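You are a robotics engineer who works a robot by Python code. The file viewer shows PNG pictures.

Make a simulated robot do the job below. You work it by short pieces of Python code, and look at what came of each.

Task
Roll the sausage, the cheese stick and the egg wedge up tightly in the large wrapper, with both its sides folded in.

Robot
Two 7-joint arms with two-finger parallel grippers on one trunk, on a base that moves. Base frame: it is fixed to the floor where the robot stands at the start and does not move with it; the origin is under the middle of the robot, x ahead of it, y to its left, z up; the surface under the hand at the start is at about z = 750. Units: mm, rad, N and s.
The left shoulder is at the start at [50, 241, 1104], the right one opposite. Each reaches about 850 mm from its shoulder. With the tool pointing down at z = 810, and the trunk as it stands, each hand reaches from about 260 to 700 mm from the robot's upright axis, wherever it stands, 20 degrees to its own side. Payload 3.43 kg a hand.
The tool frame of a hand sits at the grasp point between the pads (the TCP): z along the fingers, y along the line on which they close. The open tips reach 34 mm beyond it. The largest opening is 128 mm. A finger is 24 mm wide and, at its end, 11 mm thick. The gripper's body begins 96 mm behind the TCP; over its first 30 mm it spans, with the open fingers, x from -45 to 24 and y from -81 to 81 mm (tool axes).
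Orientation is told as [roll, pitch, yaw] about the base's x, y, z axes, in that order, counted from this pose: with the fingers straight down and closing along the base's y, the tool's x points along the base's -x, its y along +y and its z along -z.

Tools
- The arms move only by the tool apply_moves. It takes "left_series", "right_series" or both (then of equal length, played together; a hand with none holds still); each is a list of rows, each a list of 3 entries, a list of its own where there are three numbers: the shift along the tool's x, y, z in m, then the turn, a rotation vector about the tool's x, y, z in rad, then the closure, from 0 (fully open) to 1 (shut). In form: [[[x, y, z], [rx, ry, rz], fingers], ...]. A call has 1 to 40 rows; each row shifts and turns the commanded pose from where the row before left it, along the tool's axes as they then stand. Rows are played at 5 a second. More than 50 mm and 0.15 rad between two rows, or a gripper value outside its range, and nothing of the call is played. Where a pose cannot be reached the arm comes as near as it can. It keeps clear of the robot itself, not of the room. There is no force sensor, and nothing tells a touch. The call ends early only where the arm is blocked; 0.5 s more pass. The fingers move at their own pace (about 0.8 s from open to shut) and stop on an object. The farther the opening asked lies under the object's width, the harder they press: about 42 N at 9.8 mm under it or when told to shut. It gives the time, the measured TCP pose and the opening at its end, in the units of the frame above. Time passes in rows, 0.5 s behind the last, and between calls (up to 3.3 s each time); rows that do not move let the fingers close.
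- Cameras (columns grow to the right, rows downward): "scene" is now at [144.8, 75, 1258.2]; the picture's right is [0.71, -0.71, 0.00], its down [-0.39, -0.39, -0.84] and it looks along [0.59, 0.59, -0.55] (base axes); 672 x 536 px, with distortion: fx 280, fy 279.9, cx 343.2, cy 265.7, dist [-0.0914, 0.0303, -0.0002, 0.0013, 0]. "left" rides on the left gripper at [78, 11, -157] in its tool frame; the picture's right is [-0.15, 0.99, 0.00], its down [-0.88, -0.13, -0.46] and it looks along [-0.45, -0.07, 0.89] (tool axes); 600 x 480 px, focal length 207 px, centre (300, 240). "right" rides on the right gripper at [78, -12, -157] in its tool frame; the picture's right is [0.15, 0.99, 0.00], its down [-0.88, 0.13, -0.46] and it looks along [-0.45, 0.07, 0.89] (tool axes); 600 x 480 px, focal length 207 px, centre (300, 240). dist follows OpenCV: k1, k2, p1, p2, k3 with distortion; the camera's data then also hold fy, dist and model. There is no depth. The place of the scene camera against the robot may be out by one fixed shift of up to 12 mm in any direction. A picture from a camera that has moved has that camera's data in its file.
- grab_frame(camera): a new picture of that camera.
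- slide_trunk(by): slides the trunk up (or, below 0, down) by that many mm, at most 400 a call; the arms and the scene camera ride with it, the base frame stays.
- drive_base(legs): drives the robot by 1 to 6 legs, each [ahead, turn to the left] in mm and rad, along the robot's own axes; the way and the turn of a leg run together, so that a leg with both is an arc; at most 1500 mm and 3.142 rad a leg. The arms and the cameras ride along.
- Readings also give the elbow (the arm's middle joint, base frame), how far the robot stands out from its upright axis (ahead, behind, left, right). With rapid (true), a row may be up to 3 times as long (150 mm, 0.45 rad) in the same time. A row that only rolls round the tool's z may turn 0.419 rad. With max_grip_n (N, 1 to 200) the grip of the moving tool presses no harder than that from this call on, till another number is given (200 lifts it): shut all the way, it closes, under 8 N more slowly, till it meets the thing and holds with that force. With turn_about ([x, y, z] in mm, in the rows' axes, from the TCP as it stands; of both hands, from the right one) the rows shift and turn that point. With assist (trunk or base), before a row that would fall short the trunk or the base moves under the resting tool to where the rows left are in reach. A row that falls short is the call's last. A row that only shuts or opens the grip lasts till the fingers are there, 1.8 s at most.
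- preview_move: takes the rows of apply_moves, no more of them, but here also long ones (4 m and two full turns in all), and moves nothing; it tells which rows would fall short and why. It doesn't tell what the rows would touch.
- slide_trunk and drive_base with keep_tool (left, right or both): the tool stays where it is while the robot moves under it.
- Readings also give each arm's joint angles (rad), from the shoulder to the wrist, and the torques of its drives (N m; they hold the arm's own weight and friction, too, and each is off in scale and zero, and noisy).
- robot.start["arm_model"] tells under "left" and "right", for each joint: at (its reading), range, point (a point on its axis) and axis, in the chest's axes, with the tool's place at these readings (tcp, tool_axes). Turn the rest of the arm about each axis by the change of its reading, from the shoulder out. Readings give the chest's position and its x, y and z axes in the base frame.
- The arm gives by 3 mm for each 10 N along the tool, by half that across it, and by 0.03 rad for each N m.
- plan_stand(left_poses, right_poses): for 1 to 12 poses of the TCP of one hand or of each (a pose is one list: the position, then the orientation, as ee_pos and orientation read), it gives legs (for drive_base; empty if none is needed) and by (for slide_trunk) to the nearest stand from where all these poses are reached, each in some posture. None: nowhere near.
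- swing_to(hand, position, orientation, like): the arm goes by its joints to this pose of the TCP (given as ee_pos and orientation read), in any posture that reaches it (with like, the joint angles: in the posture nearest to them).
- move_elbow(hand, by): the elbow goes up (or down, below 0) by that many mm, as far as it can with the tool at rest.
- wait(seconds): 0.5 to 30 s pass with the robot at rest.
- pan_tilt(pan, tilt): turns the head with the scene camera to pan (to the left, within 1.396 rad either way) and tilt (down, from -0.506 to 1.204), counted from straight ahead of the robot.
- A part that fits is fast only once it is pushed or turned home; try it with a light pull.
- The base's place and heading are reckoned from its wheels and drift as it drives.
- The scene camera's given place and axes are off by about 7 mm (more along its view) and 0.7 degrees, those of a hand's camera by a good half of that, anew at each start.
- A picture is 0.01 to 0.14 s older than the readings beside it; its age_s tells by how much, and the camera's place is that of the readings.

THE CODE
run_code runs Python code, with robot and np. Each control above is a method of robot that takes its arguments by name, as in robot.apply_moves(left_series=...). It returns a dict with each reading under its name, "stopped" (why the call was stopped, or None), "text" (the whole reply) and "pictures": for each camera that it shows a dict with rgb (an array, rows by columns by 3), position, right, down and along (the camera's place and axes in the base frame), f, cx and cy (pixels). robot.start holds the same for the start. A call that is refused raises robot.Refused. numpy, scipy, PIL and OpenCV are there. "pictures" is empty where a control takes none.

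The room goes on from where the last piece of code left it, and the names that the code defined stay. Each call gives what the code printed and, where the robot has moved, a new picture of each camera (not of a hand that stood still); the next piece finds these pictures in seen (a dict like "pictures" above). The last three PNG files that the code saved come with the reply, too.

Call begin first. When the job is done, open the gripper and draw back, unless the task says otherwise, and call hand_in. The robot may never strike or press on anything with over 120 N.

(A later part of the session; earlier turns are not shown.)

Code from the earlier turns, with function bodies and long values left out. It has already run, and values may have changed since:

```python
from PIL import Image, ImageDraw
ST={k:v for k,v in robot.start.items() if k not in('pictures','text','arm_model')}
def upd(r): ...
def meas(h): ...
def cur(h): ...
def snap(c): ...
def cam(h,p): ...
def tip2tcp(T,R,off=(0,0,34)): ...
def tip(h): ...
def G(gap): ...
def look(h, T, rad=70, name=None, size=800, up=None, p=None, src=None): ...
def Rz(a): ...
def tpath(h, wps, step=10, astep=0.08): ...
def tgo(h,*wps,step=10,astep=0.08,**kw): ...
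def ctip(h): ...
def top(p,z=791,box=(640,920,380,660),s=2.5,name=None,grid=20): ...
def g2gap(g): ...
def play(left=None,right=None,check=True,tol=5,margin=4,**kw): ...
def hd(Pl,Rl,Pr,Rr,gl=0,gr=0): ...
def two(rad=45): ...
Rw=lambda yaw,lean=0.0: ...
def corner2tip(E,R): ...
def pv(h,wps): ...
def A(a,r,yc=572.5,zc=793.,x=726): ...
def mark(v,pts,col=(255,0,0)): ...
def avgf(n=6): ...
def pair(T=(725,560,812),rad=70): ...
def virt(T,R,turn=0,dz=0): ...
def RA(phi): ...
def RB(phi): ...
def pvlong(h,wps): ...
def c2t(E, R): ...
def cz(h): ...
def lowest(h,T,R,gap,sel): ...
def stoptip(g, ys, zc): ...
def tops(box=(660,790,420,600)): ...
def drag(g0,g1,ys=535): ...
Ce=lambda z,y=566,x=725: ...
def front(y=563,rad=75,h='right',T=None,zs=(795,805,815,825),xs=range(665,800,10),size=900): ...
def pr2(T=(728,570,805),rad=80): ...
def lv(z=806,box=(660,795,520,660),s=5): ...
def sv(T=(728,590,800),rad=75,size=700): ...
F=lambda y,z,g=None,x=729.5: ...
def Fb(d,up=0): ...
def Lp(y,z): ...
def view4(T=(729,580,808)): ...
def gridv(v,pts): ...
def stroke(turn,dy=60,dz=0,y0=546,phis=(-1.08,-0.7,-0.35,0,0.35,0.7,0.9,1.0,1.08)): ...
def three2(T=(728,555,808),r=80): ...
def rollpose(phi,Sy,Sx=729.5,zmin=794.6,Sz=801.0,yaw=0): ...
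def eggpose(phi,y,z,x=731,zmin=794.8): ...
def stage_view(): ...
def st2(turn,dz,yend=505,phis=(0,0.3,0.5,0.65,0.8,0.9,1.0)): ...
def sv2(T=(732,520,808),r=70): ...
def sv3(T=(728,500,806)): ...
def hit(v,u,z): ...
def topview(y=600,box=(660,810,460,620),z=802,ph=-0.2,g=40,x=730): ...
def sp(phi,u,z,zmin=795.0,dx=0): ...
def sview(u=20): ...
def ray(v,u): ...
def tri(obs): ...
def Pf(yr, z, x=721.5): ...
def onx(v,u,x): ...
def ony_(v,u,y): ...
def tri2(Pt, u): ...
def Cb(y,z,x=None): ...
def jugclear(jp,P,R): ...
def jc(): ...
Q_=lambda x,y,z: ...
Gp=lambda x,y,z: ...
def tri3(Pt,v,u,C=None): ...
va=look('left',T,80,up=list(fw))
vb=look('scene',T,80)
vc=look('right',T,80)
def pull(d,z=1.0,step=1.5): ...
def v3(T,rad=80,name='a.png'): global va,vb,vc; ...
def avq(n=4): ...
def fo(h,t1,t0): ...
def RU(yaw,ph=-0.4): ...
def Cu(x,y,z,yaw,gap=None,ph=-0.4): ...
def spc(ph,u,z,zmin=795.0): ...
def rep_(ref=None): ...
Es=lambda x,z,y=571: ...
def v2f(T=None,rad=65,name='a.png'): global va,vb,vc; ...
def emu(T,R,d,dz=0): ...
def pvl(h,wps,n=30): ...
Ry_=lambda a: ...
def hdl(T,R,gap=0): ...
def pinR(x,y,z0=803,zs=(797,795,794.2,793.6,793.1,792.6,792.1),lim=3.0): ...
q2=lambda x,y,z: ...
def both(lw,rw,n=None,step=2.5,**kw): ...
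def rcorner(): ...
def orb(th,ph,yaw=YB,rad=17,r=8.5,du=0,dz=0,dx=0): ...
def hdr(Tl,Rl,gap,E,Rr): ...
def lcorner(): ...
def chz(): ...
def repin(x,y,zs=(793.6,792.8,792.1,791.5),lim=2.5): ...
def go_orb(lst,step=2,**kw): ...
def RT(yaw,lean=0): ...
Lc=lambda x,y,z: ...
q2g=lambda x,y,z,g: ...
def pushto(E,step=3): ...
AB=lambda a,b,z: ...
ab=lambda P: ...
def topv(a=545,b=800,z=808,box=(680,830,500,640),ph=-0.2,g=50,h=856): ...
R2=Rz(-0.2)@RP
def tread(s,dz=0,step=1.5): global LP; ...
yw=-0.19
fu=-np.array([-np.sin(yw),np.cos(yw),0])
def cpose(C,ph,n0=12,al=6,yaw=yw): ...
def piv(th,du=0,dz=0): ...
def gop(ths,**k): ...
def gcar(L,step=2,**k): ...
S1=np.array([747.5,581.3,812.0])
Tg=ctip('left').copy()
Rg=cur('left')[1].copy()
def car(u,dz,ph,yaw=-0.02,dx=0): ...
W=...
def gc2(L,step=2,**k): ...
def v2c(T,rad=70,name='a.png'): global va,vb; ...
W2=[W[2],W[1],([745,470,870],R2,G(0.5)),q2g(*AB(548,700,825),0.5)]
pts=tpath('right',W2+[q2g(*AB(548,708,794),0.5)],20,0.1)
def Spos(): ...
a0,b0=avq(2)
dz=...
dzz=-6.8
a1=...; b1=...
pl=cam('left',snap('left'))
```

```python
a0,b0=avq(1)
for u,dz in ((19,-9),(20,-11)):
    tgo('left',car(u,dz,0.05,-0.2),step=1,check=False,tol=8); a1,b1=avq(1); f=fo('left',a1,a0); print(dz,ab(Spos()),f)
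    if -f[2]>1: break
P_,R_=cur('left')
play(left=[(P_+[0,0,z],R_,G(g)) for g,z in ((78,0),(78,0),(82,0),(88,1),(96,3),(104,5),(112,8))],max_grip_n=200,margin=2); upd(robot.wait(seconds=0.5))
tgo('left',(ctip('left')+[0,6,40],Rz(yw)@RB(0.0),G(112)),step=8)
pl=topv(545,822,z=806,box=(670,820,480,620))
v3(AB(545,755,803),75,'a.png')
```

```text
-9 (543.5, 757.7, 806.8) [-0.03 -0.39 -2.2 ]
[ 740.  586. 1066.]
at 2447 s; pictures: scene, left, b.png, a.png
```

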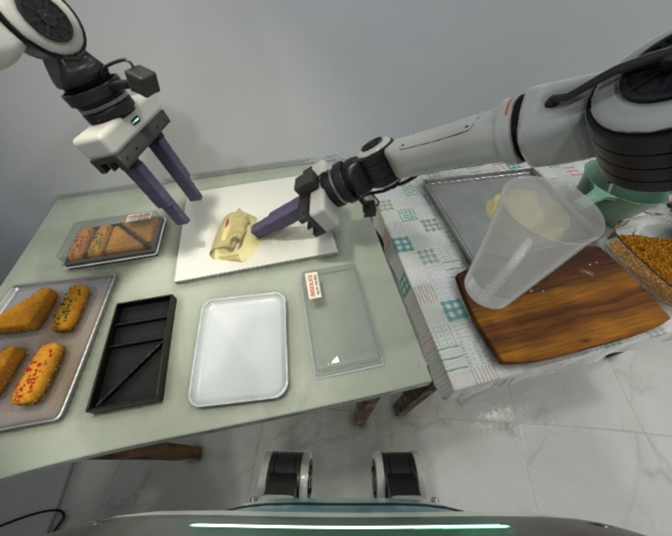

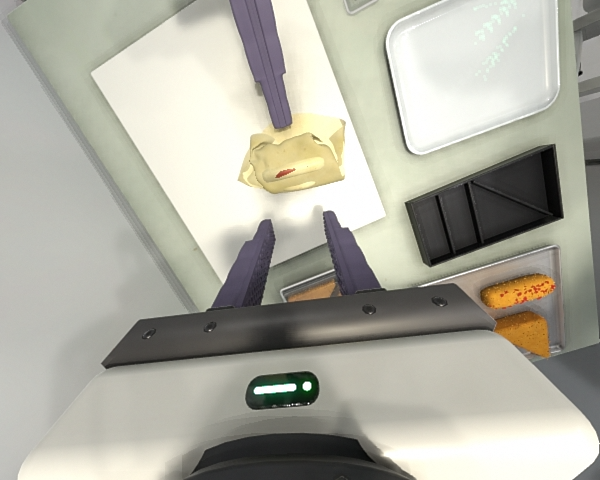

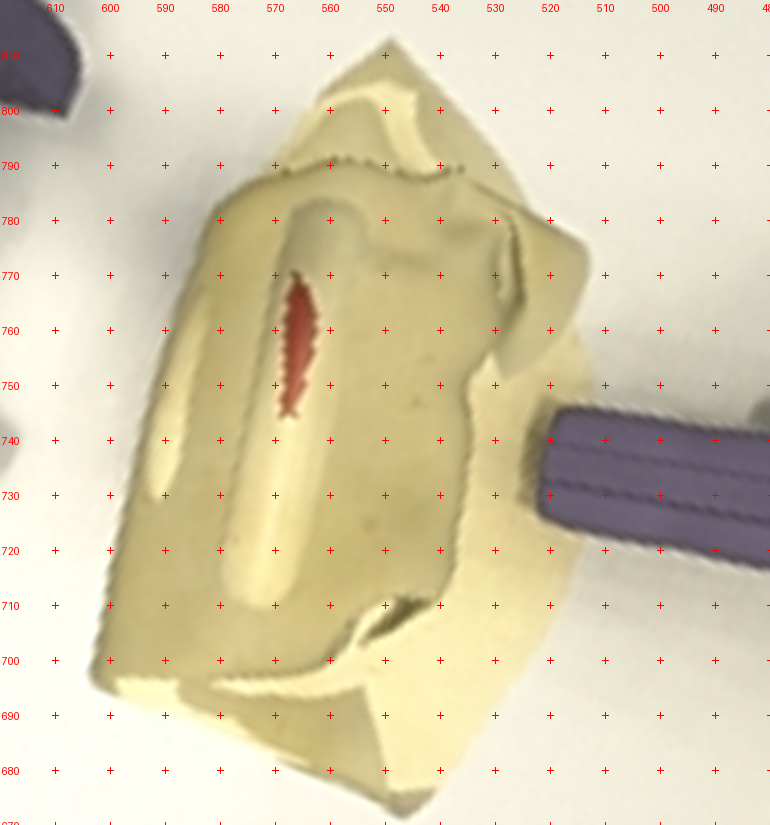

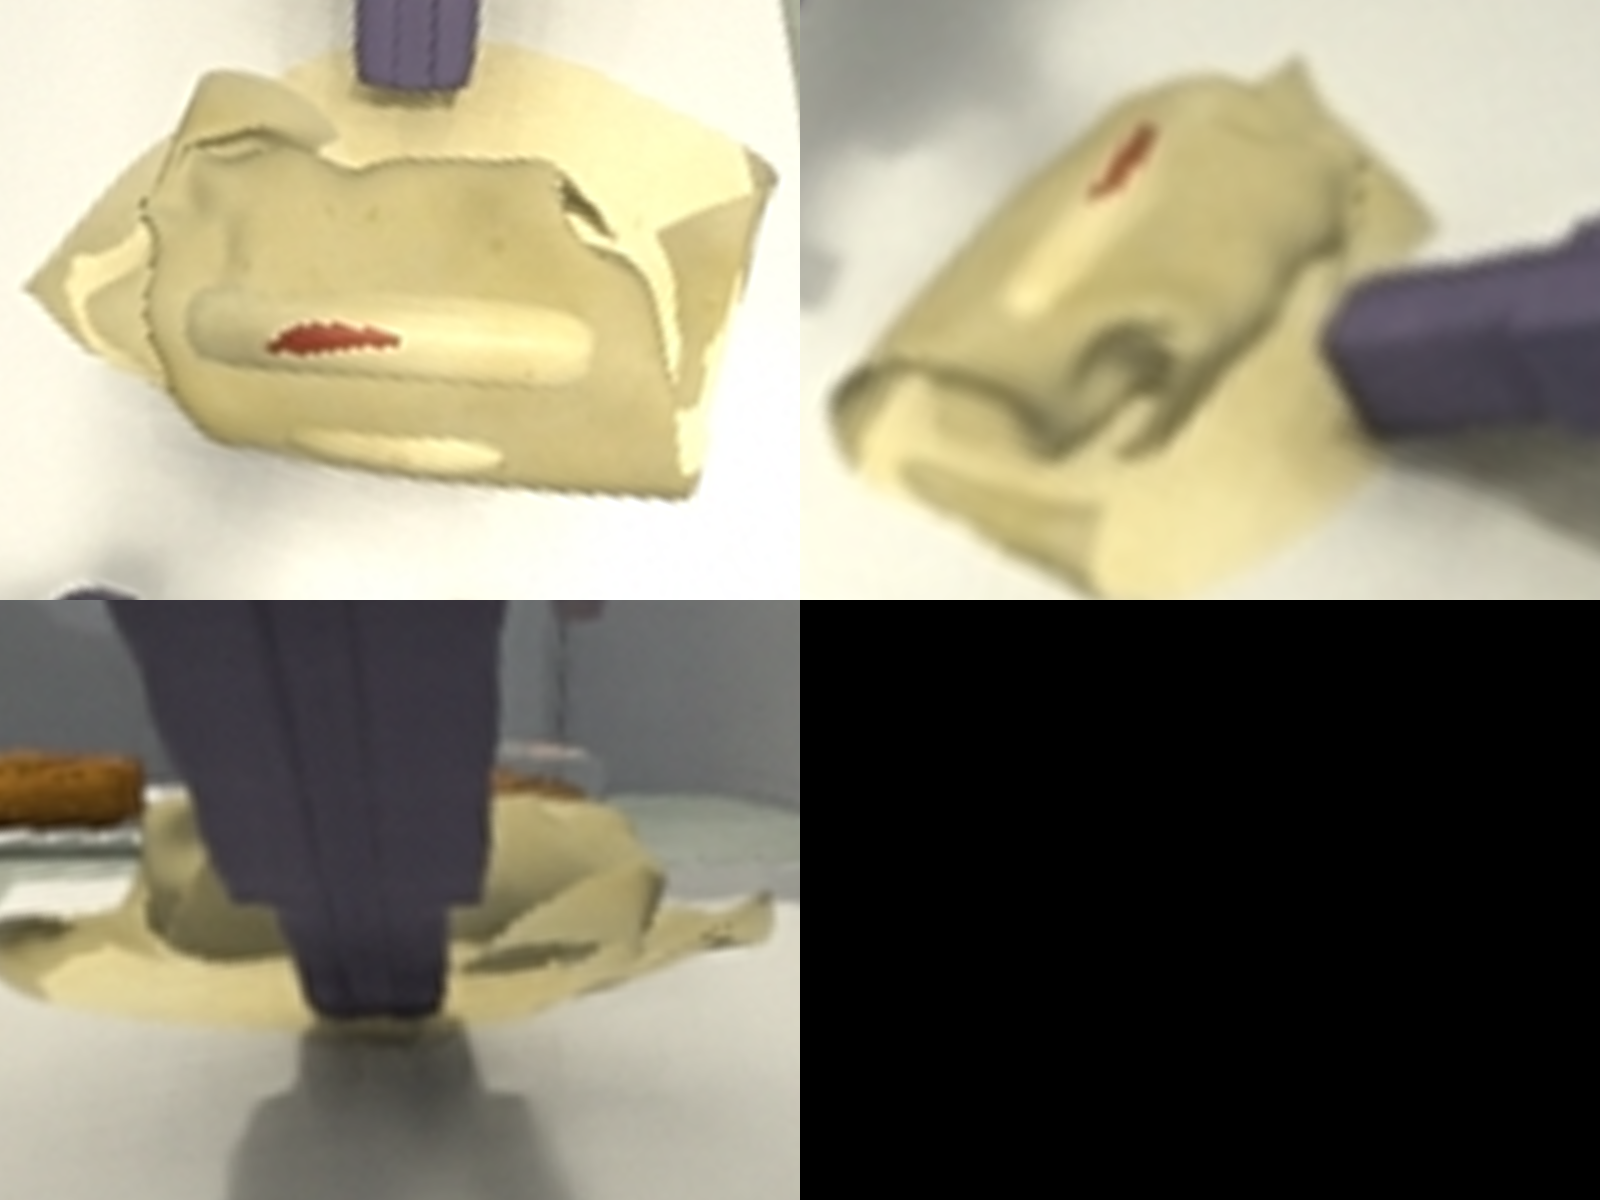

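```python
Rl=Rz(-0.2)@RB(-0.03)
print([float(round(hd(tip2tcp(Lc(744,556,z)[0],Rl),Rl,*cur('right'),0,0),1)) for z in (840,820,800,795)])
tgo('left',Lc(746,570,850),Lc(744,556,828),step=8,max_grip_n=200)
a0,b0=avq(2)
for z in (818,812,809,807,805,803,801,799,797,795.5):
    tgo('left',Lc(744,556,z),step=2,check=False,tol=8,margin=2); a1,b1=avq(1); f=fo('left',a1,a0); print(z,lcorner(),f)
    if -f[2]>1: break
v3(AB(545,750,803),70,'a.png')
```

```text
[25.1, 8.4, 6.4, 6.6]
818 [744.  554.1 819.2] [-0.13  0.08  0.28]
812 [743.4 554.8 813.4] [-0.17 -0.46  0.1 ]
809 [744.3 554.2 809.8] [-0.27 -0.27 -0.1 ]
807 [743.1 554.5 808.9] [-0.27  0.04 -0.24]
805 [744.6 554.3 807.1] [-0.28 -0.07 -0.48]
803 [743.6 555.1 805.4] [-0.34 -0.03 -0.23]
801 [744.  555.8 801.8] [-0.37 -0.   -0.2 ]
799 [743.4 554.5 799.6] [-0.33 -0.46 -0.51]
797 [743.  555.1 798.8] [-0.27 -0.02 -0.88]
795.5 [743.5 555.4 797.5] [-0.23 -0.16 -1.08]
at 2468 s; pictures: scene, left, a.png
```

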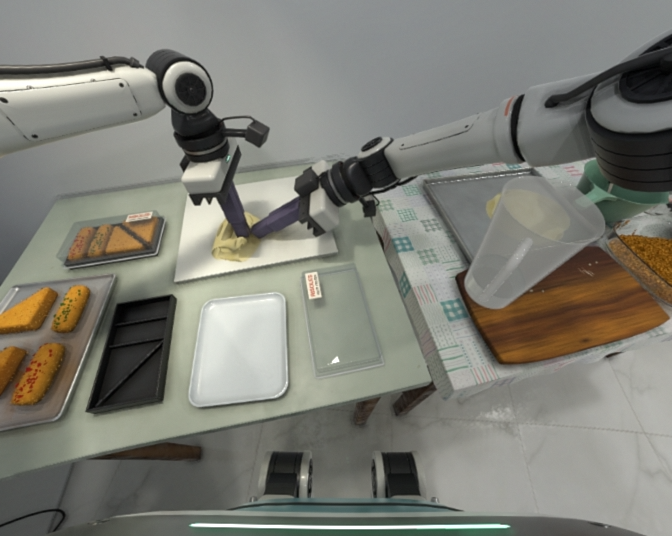

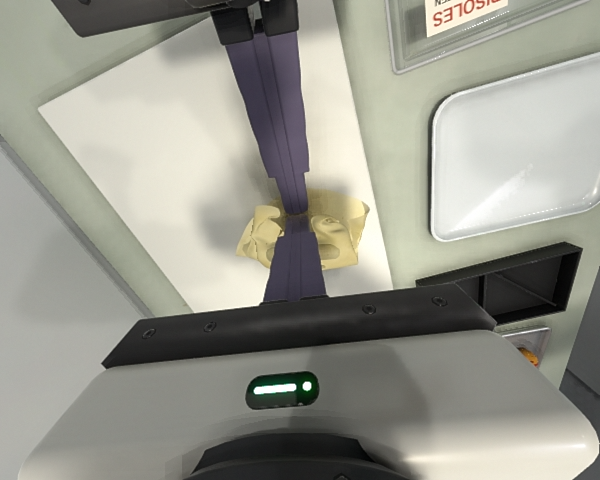

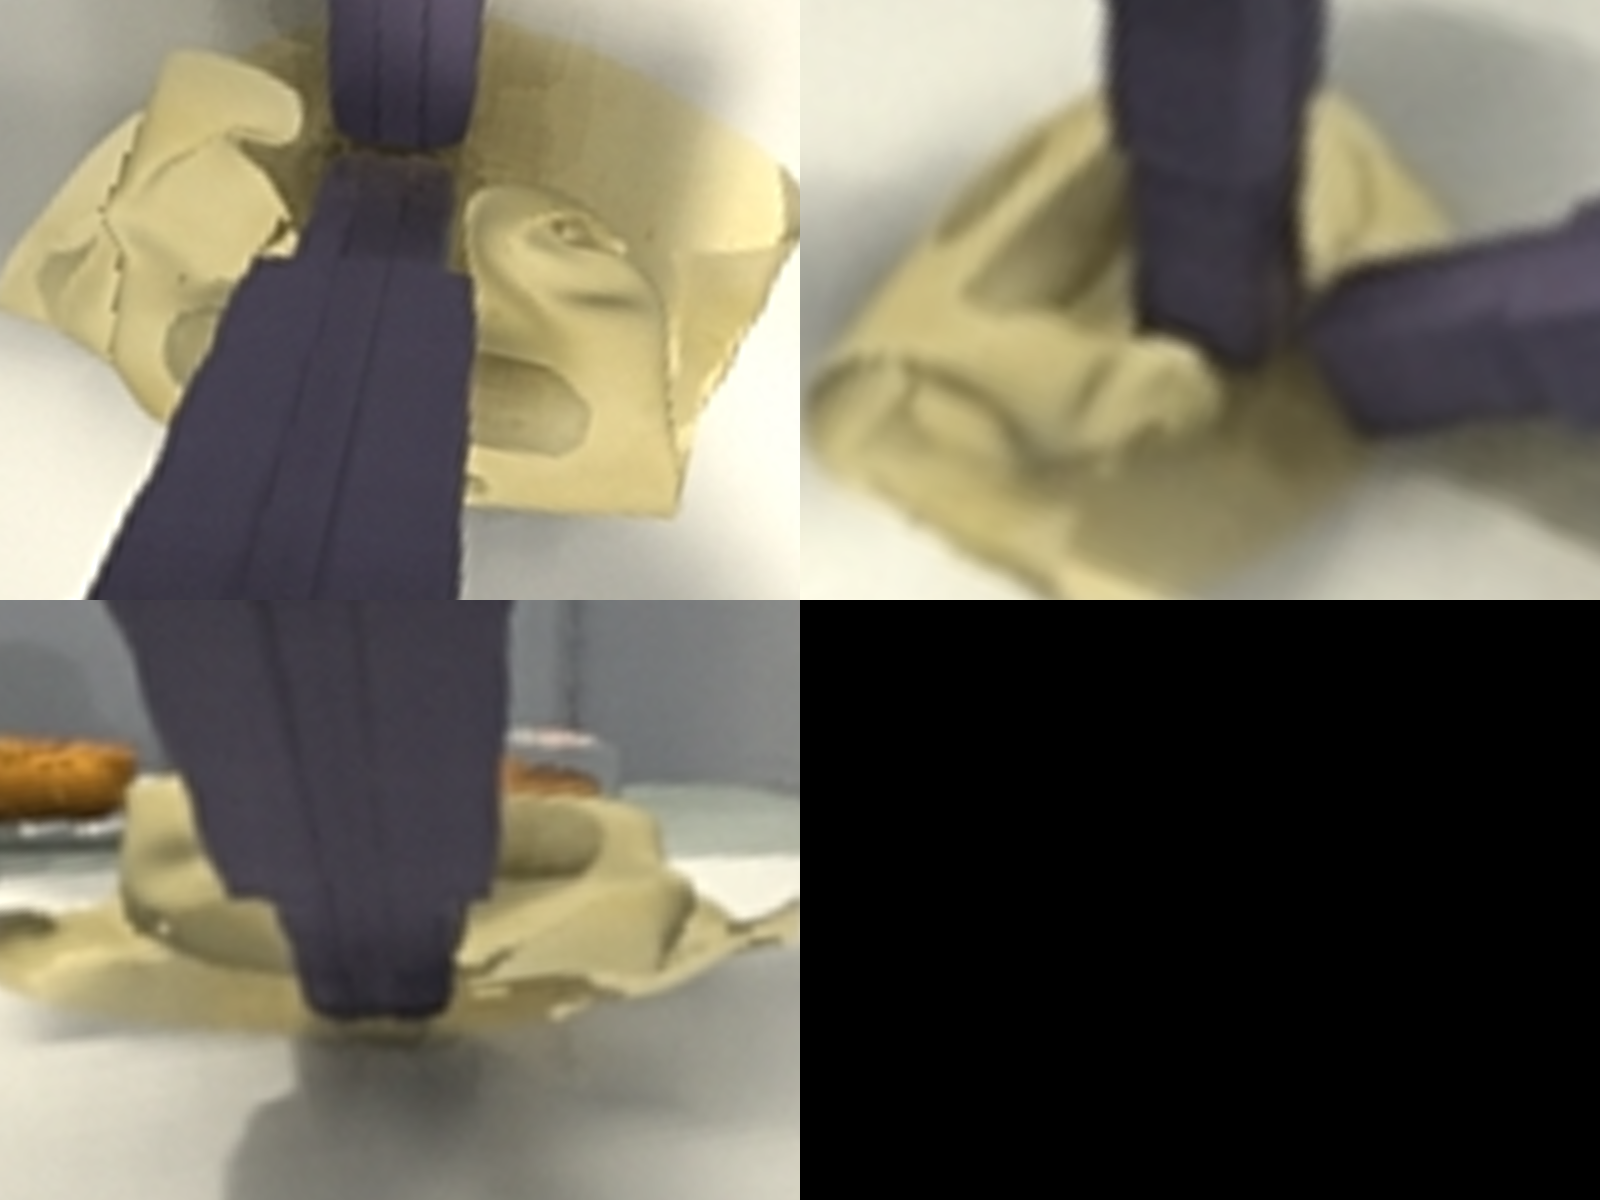

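```python
tgo('left',Lc(744,554,803),Lc(744,553,832),step=5,margin=2)
Rl=Rz(-0.2)@RB(0.06)
tgo('left',Lc(749,580,832),step=6); upd(robot.wait(seconds=0.5))
pl=cam('left',snap('left')); print(pl['position']); top(pl,816,(670,820,480,620),5.5,None,10).save('b.png')
a0,b0=avq(2)
for z in (822,818,815.5,813.5,812):
    tgo('left',Lc(749,580,z),step=2,check=False,tol=8,margin=2); a1,b1=avq(1); f=fo('left',a1,a0); print(z,lcorner(),f)
    if -f[2]>0.6: break
zz=z
v3(AB(545,755,806),70,'a.png')
```

```text
[ 723.215  500.677 1023.808]
822 [748.5 580.  823.2] [-0.16  0.68  0.59]
818 [747.2 579.  818.4] [-0.11  0.43  0.17]
815.5 [748.4 580.3 817.9] [-0.2   0.69  0.38]
813.5 [748.8 578.8 815.2] [-0.26  0.71  0.52]
812 [747.4 579.2 814.2] [-0.36  0.4   0.44]
at 2480 s; pictures: scene, left, b.png, a.png
```

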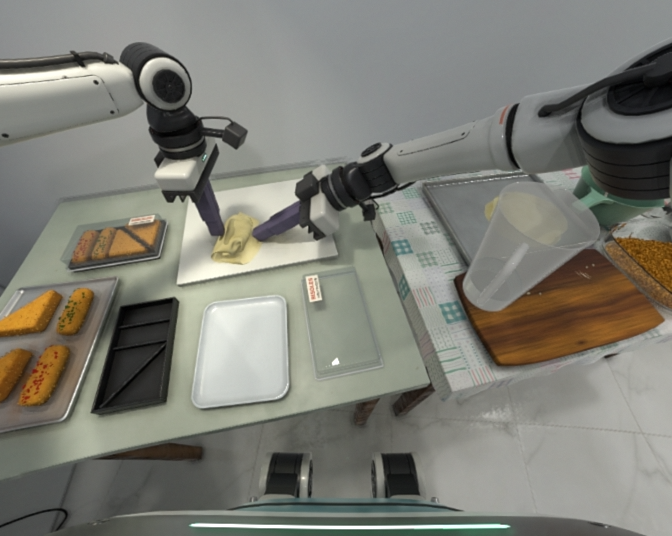

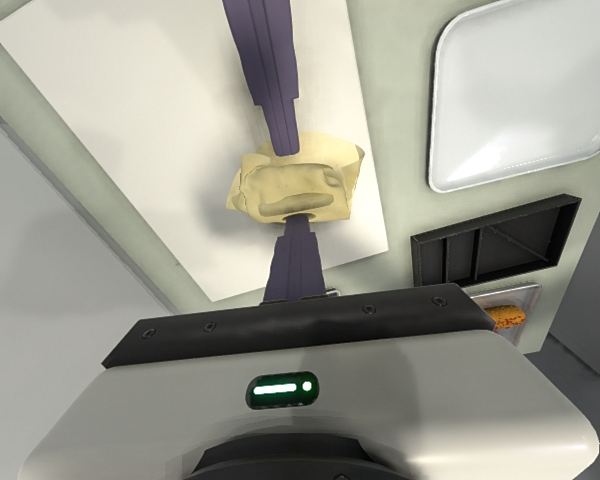

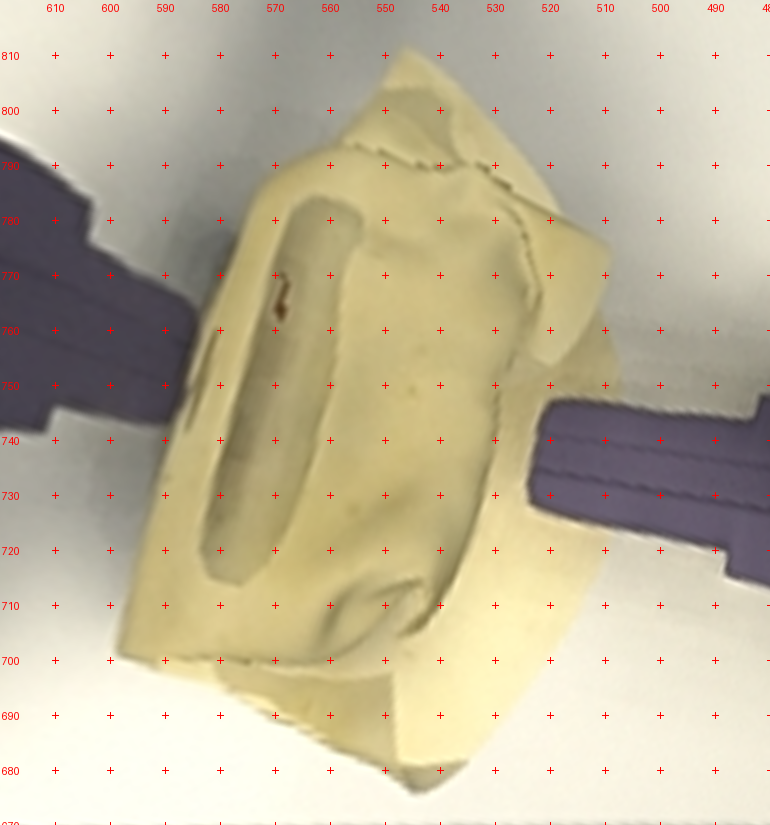

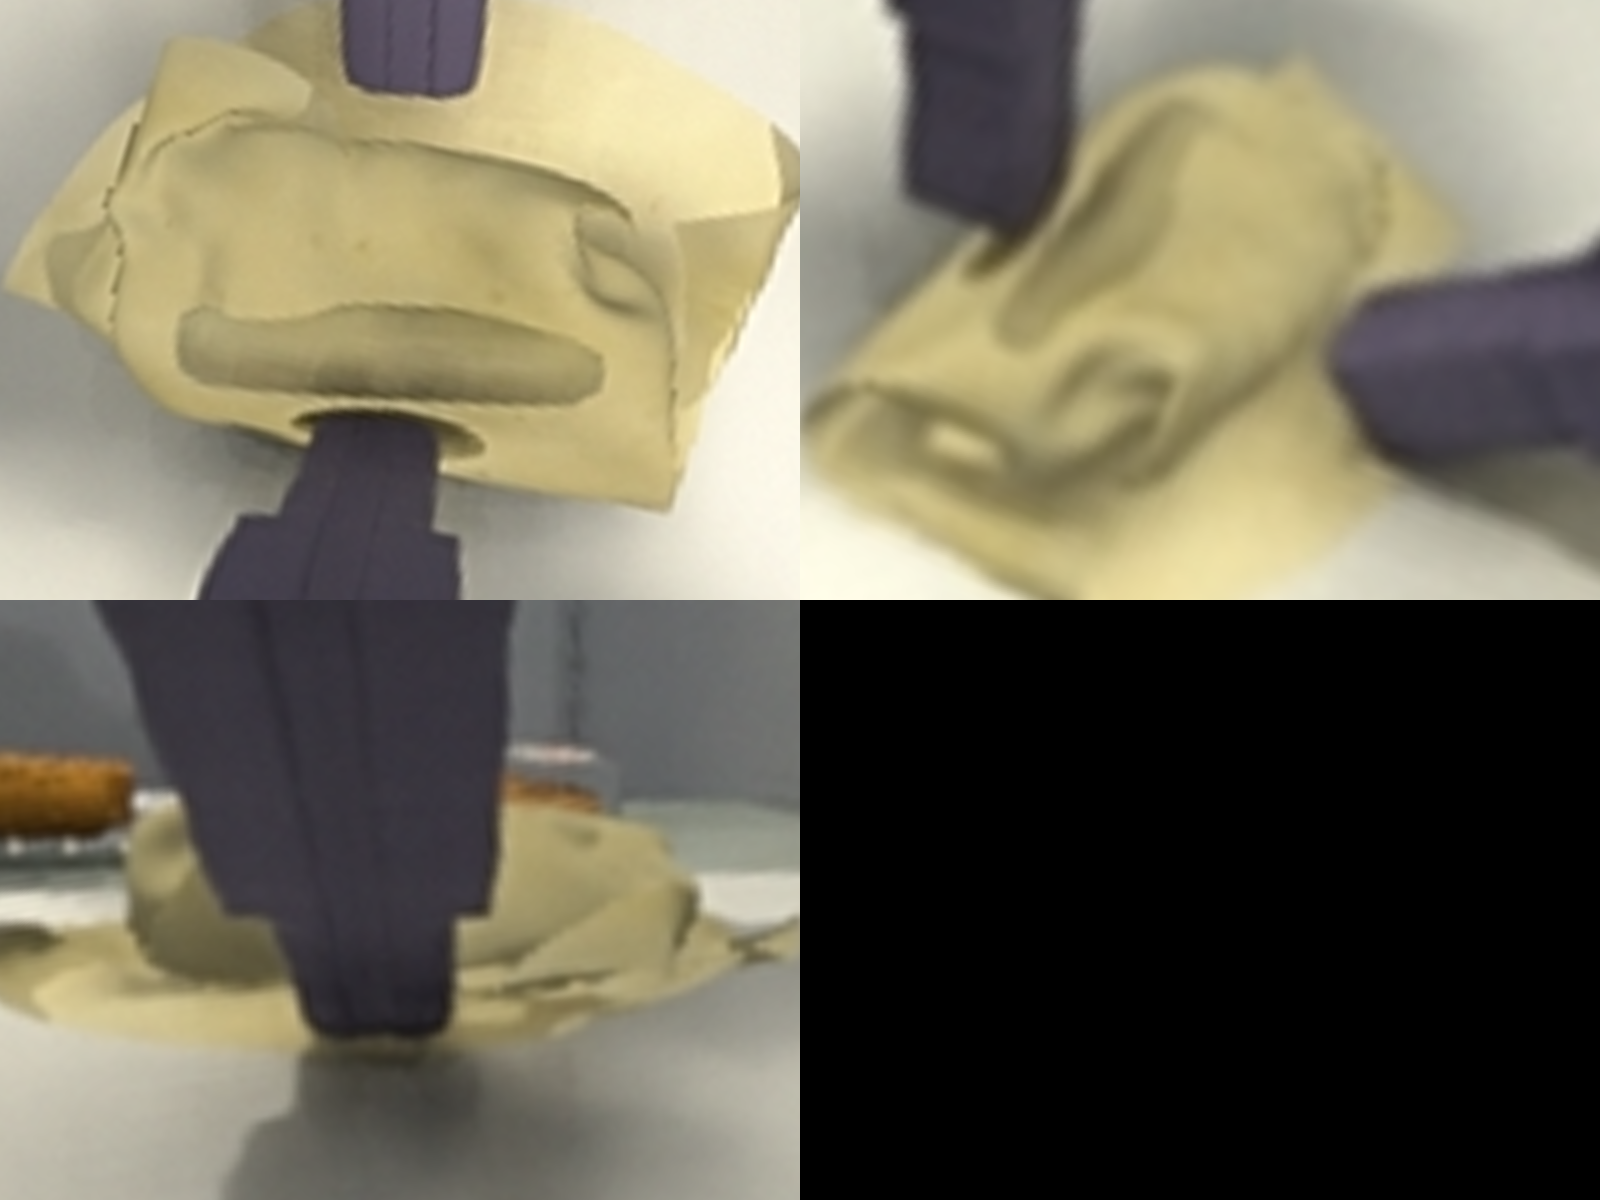

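```python
LP=np.array([749,580,811.3]); fd=fu.copy()
a0,b0=avq(1)
tread(0); tread(7); v3(AB(545,750,806),70,'b.png'); tread(5); v3(AB(545,750,806),70,'a.png')
```

```text
[749.  580.  811.3] [747.4 579.2 814.2] [-0.03  0.02 -0.28] [-0.15 -0.33  0.51]
[747.7 573.1 811.3] [747.7 573.4 813.6] [-0.04  0.38  0.2 ] [-0.12  0.19 -0.61]
[746.7 568.2 811.3] [746.1 567.6 812.8] [-0.03  0.43  0.18] [-0.1   0.3  -0.09]
at 2485 s; pictures: scene, left, b.png, a.png
```

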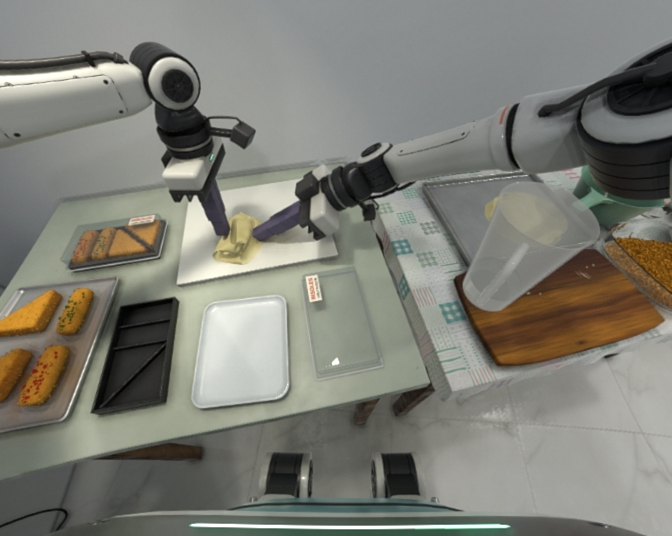

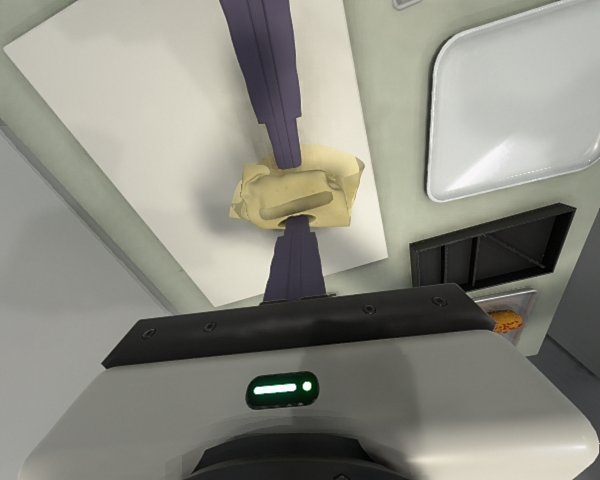

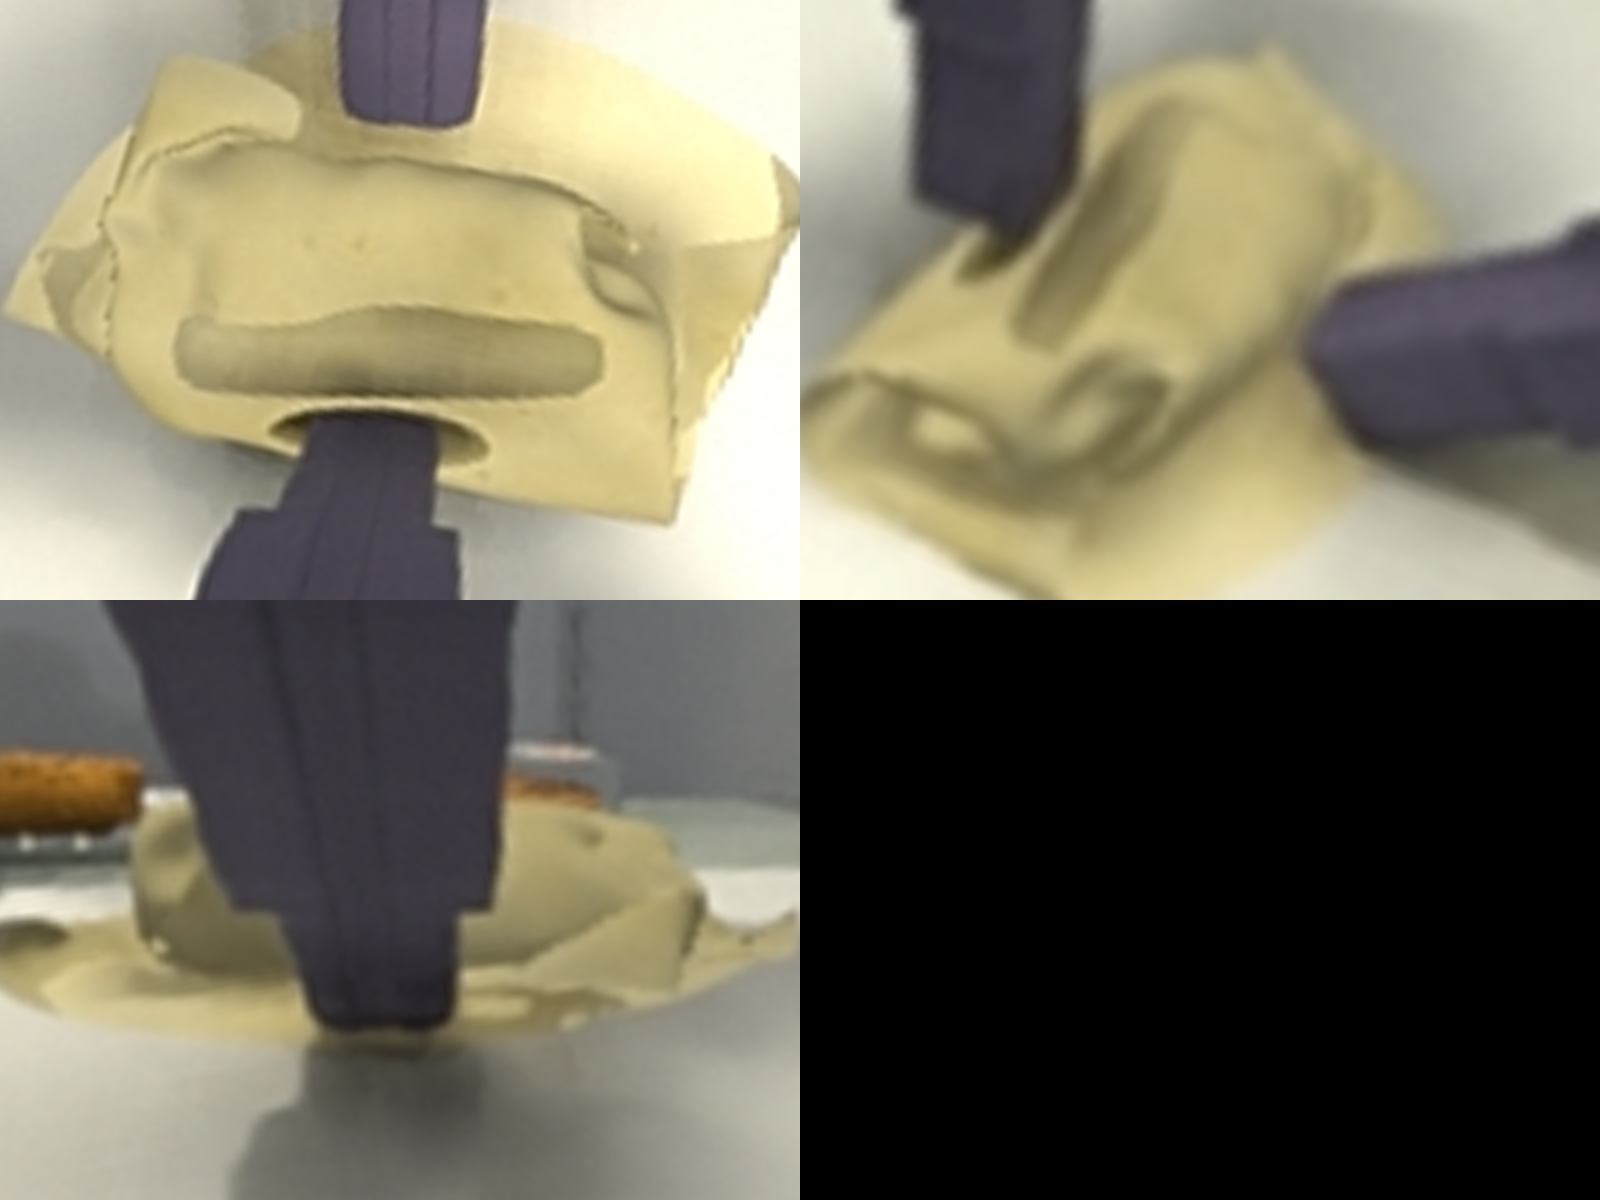

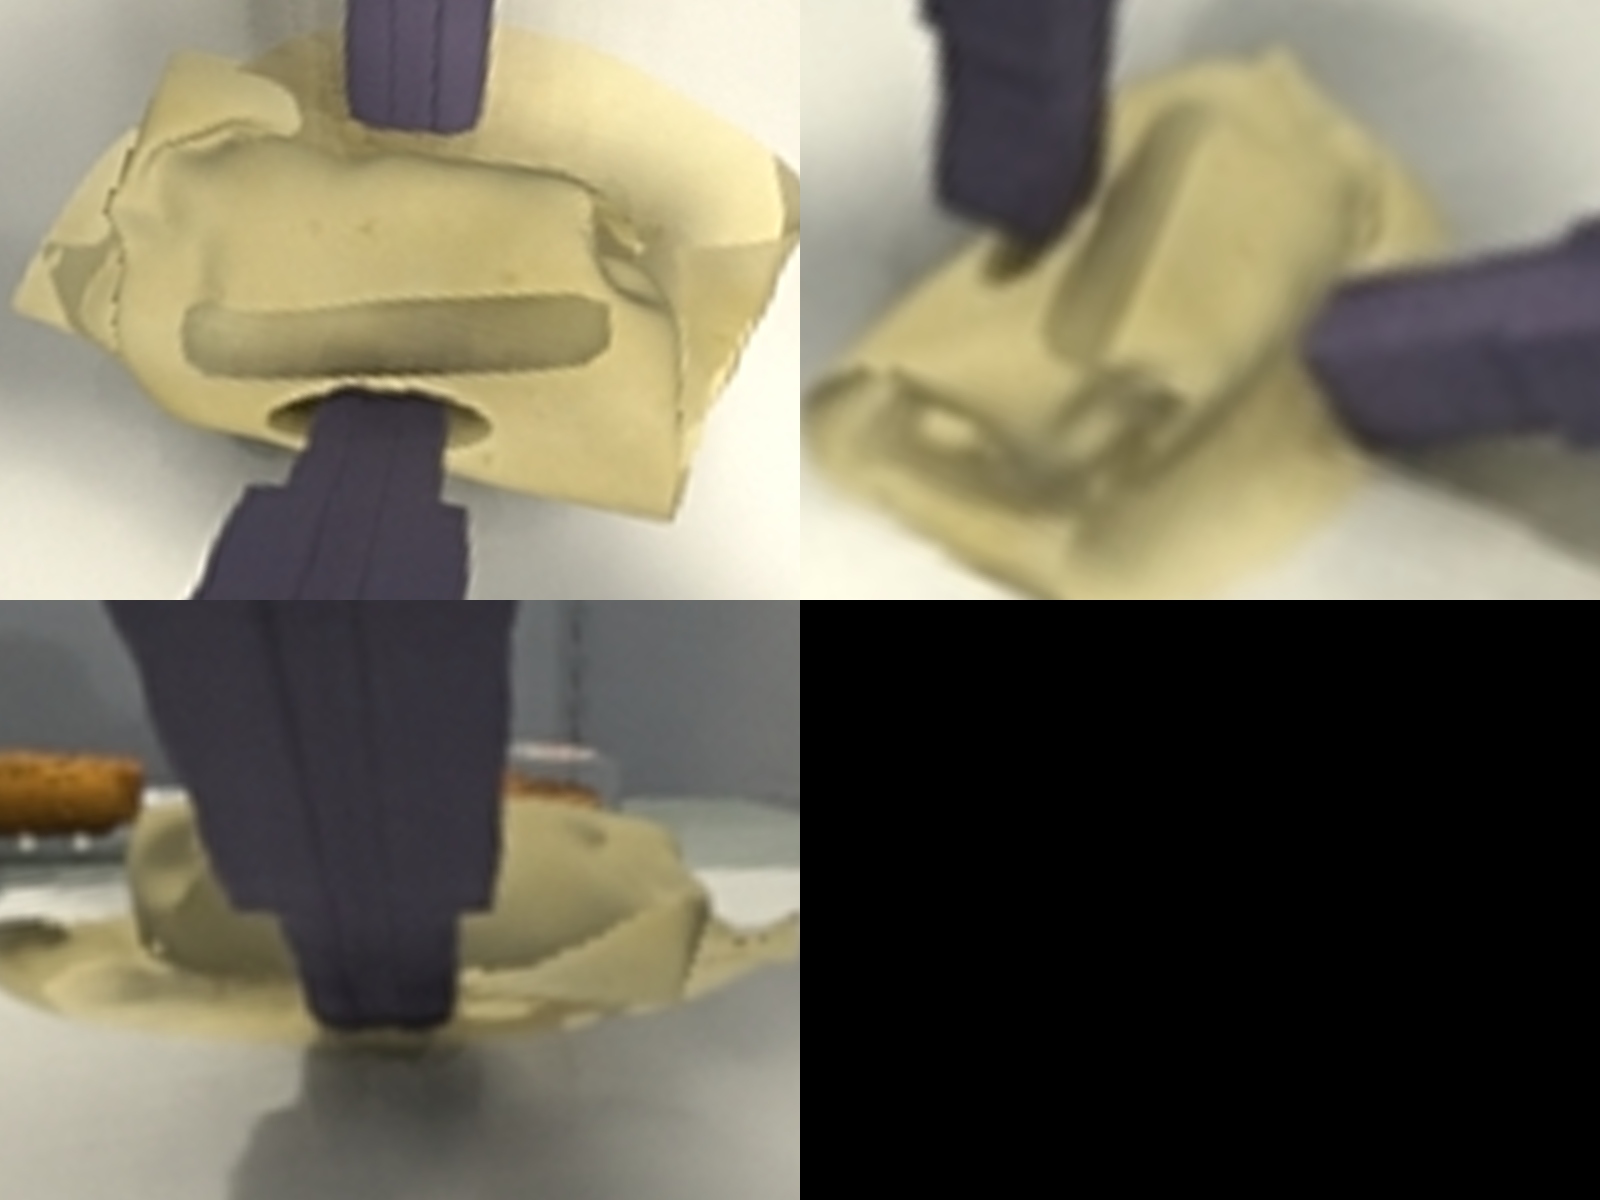

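```python
LP=LP+np.array([8,1,0]); tread(0); tread(7,-0.7); v3(AB(545,745,806),70,'b.png'); tread(5,-0.5); v3(AB(545,745,806),70,'a.png')
```

```text
[754.7 569.2 811.3] [754.4 568.3 812.2] [-0.13  0.19  0.78] [-0.51  0.09 -0.17]
[753.4 562.3 810.6] [751.9 560.2 811.9] [-0.15  0.31  0.76] [-0.95 -1.13  1.04]
[752.5 557.4 810.1] [750.7 556.6 810.9] [-0.31  0.09  0.47] [-0.35 -0.38  0.28]
at 2496 s; pictures: scene, left, b.png, a.png
```

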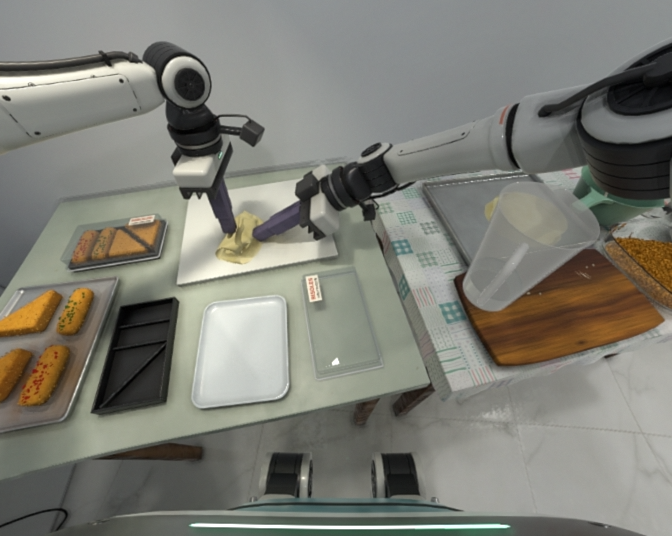

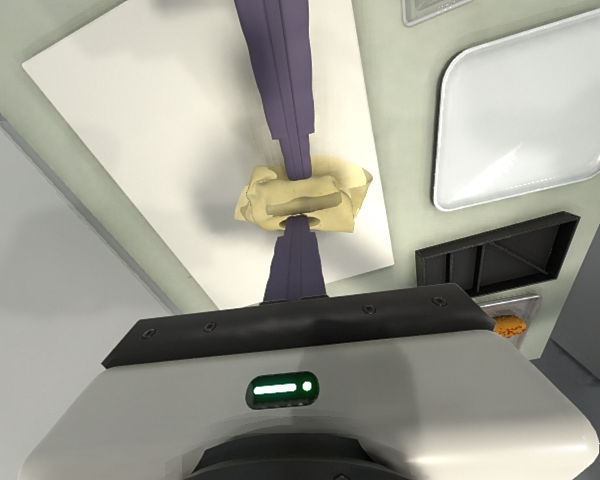

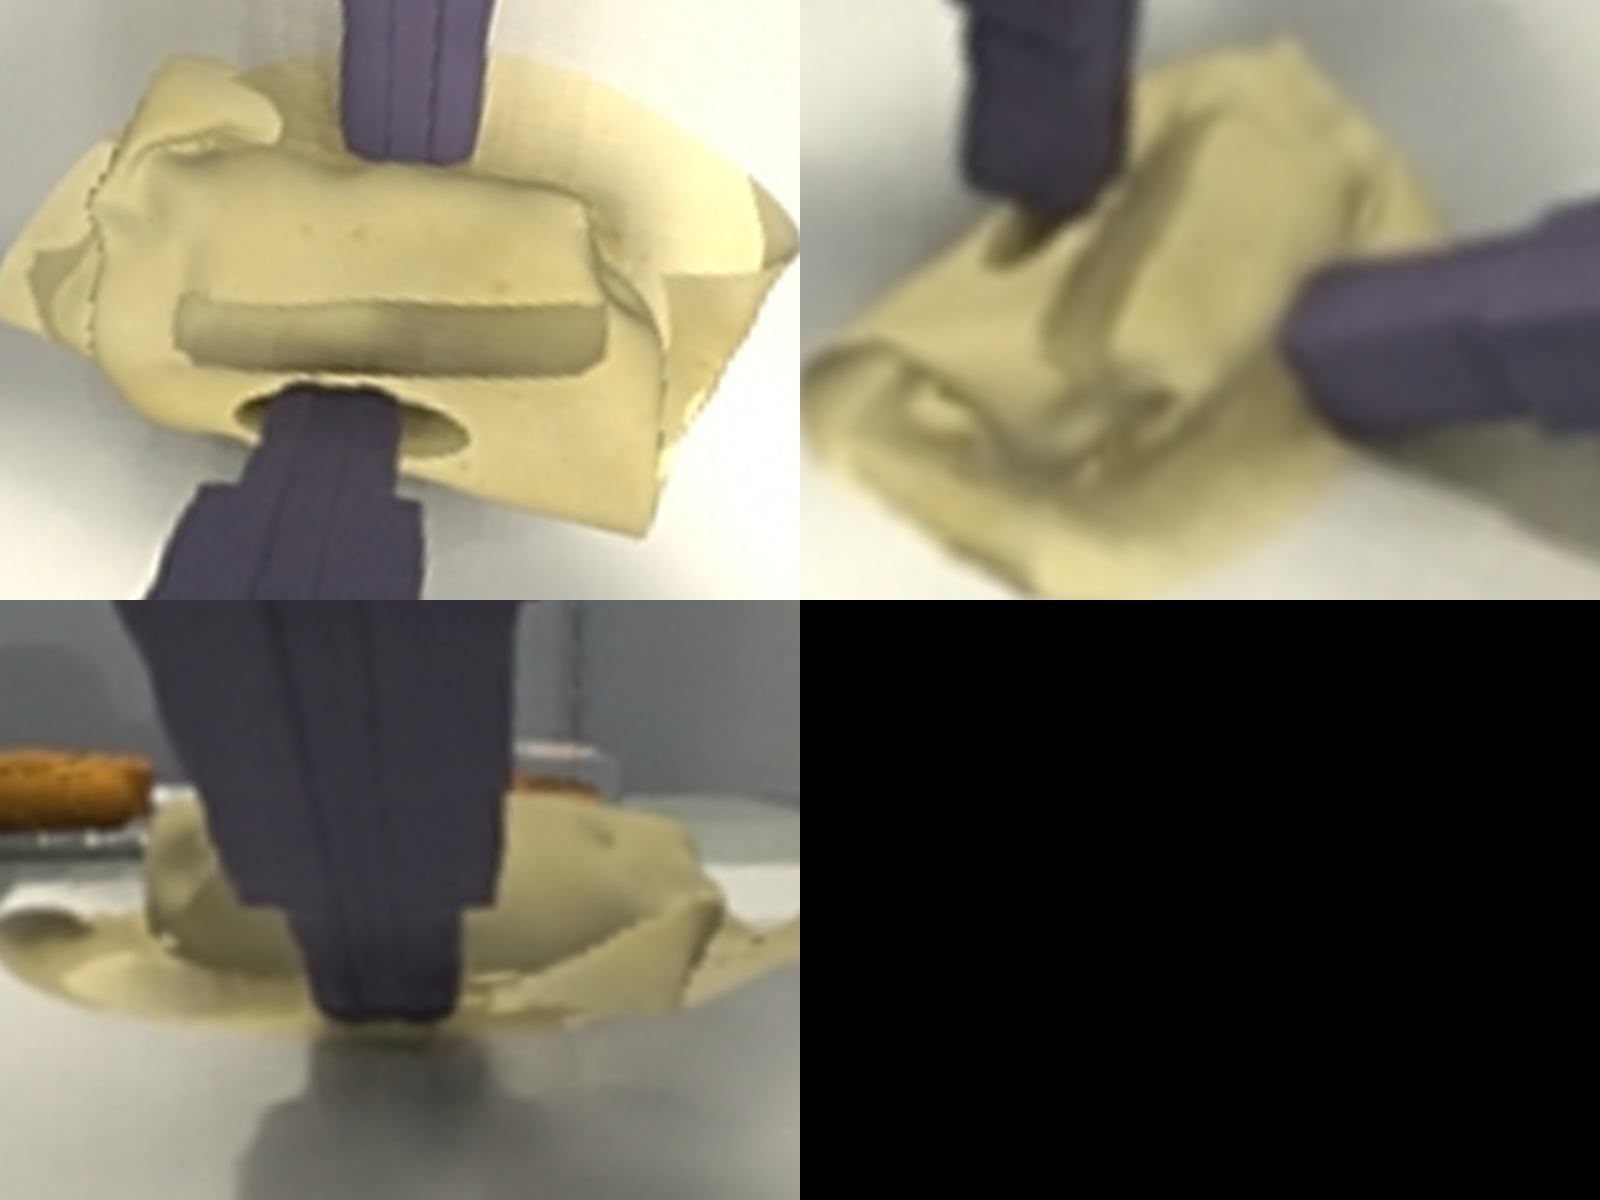

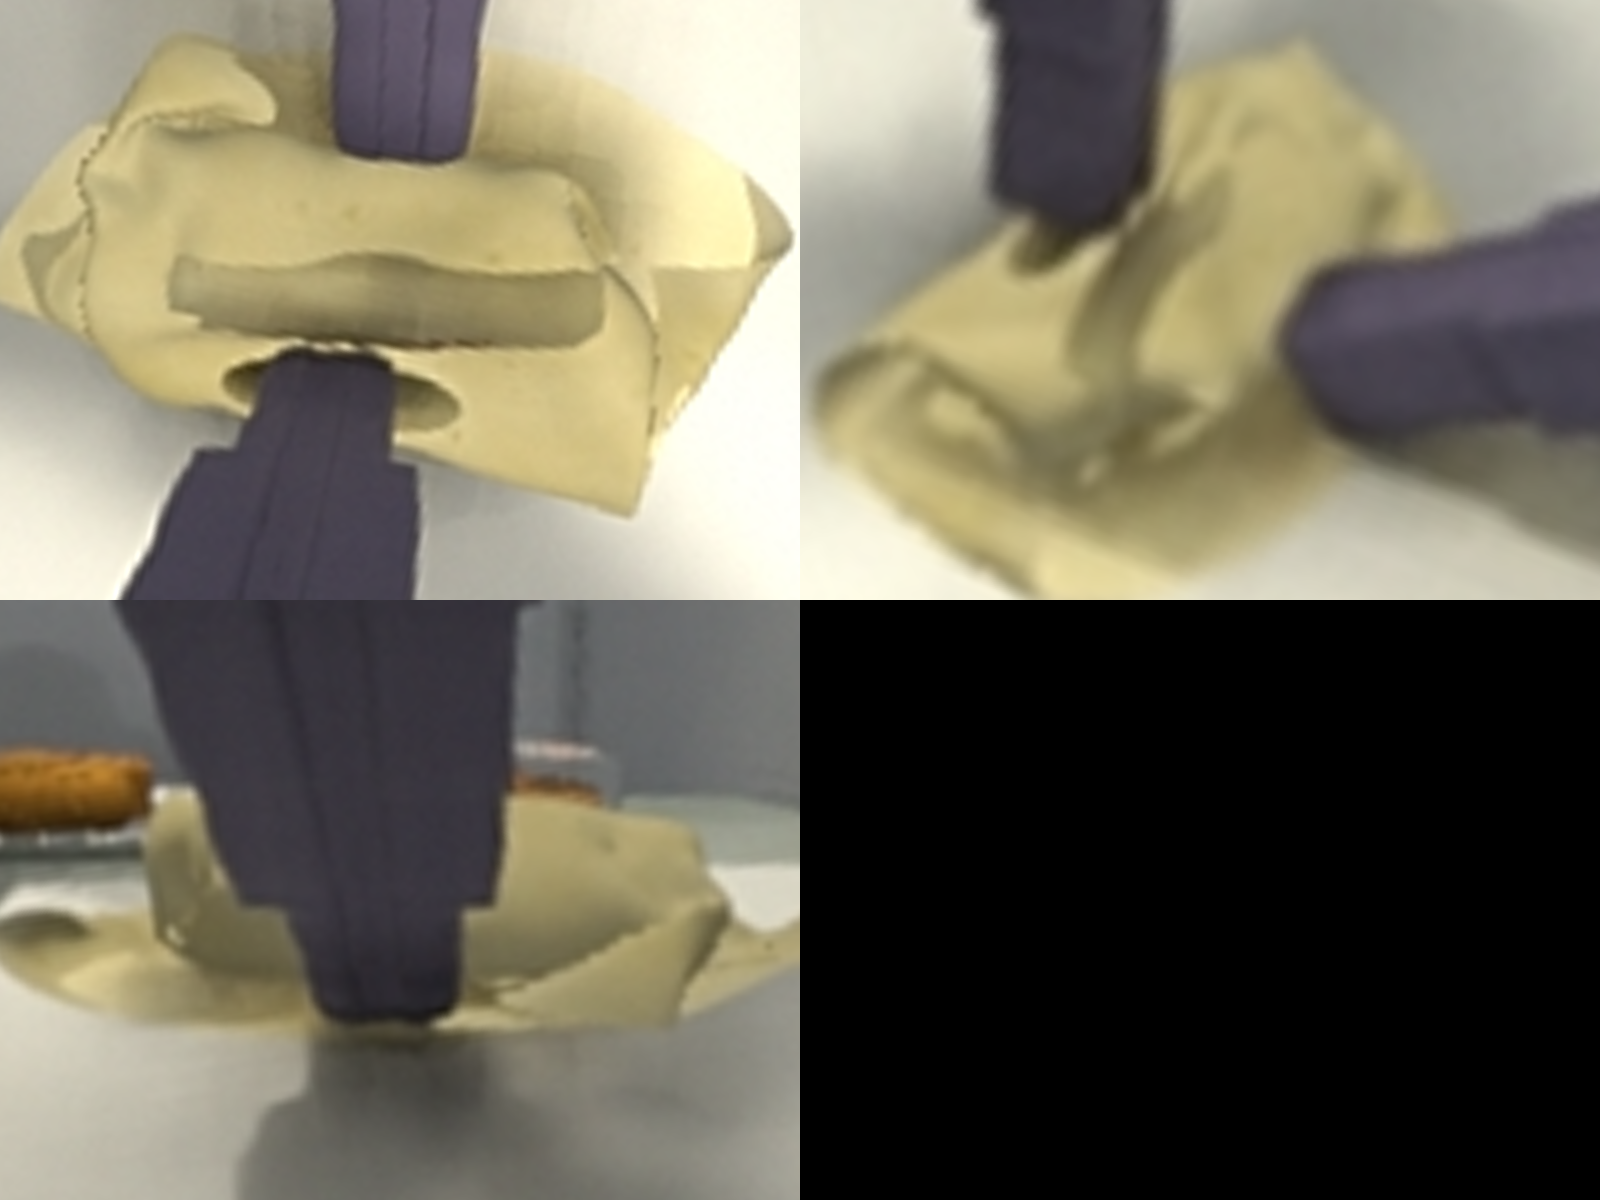

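```python
def zat(v,u,y):
    o,d=ray(v,u); t=(y-o[1])/d[1]; return np.round(o+t*d,1)
print('top silhouette',zat(vc,(540,200),548),zat(vc,(180,196),555),'finger corner',zat(vc,(390,422),rcorner()[1]),rcorner())
for z in (808,814,820): print(z,hit(va,(170,285),z),hit(va,(603,300),z),hit(va,(390,300),z),hit(va,(460,410),z-4),hit(va,(225,378),z-4))
print(tri([(va,(603,300)),(vb,(1100-800,385))]))
pl=cam('left',snap('left')); print(pl['position']); top(pl,812,(670,820,480,620),5.5,None,10).save('b.png')
Image.fromarray(look('scene',AB(530,750,806),42)['rgb']).save('a.png')
```

```text
top silhouette [765.  548.  823.4] [703.3 555.  824.4] finger corner [733.7 513.5 794.2] [732.3 513.5 794.1]
808 [779.9 542.4 808. ] [705.9 554.1 808. ] [742.4 549.7 808. ] [732.9 574.  804. ] [774.6 562.6 804. ]
814 [778.3 540.5 814. ] [706.5 551.8 814. ] [741.9 547.5 814. ] [732.6 571.1 810. ] [773.1 560.1 810. ]
820 [776.6 538.5 820. ] [707.1 549.4 820. ] [741.4 545.3 820. ] [732.4 568.2 816. ] [771.6 557.6 816. ]
(array([706.8, 555.7, 814.6]), [3.9, 3.9])
[ 725.625  478.38  1002.614]
at 2500 s; pictures: b.png, a.png
```

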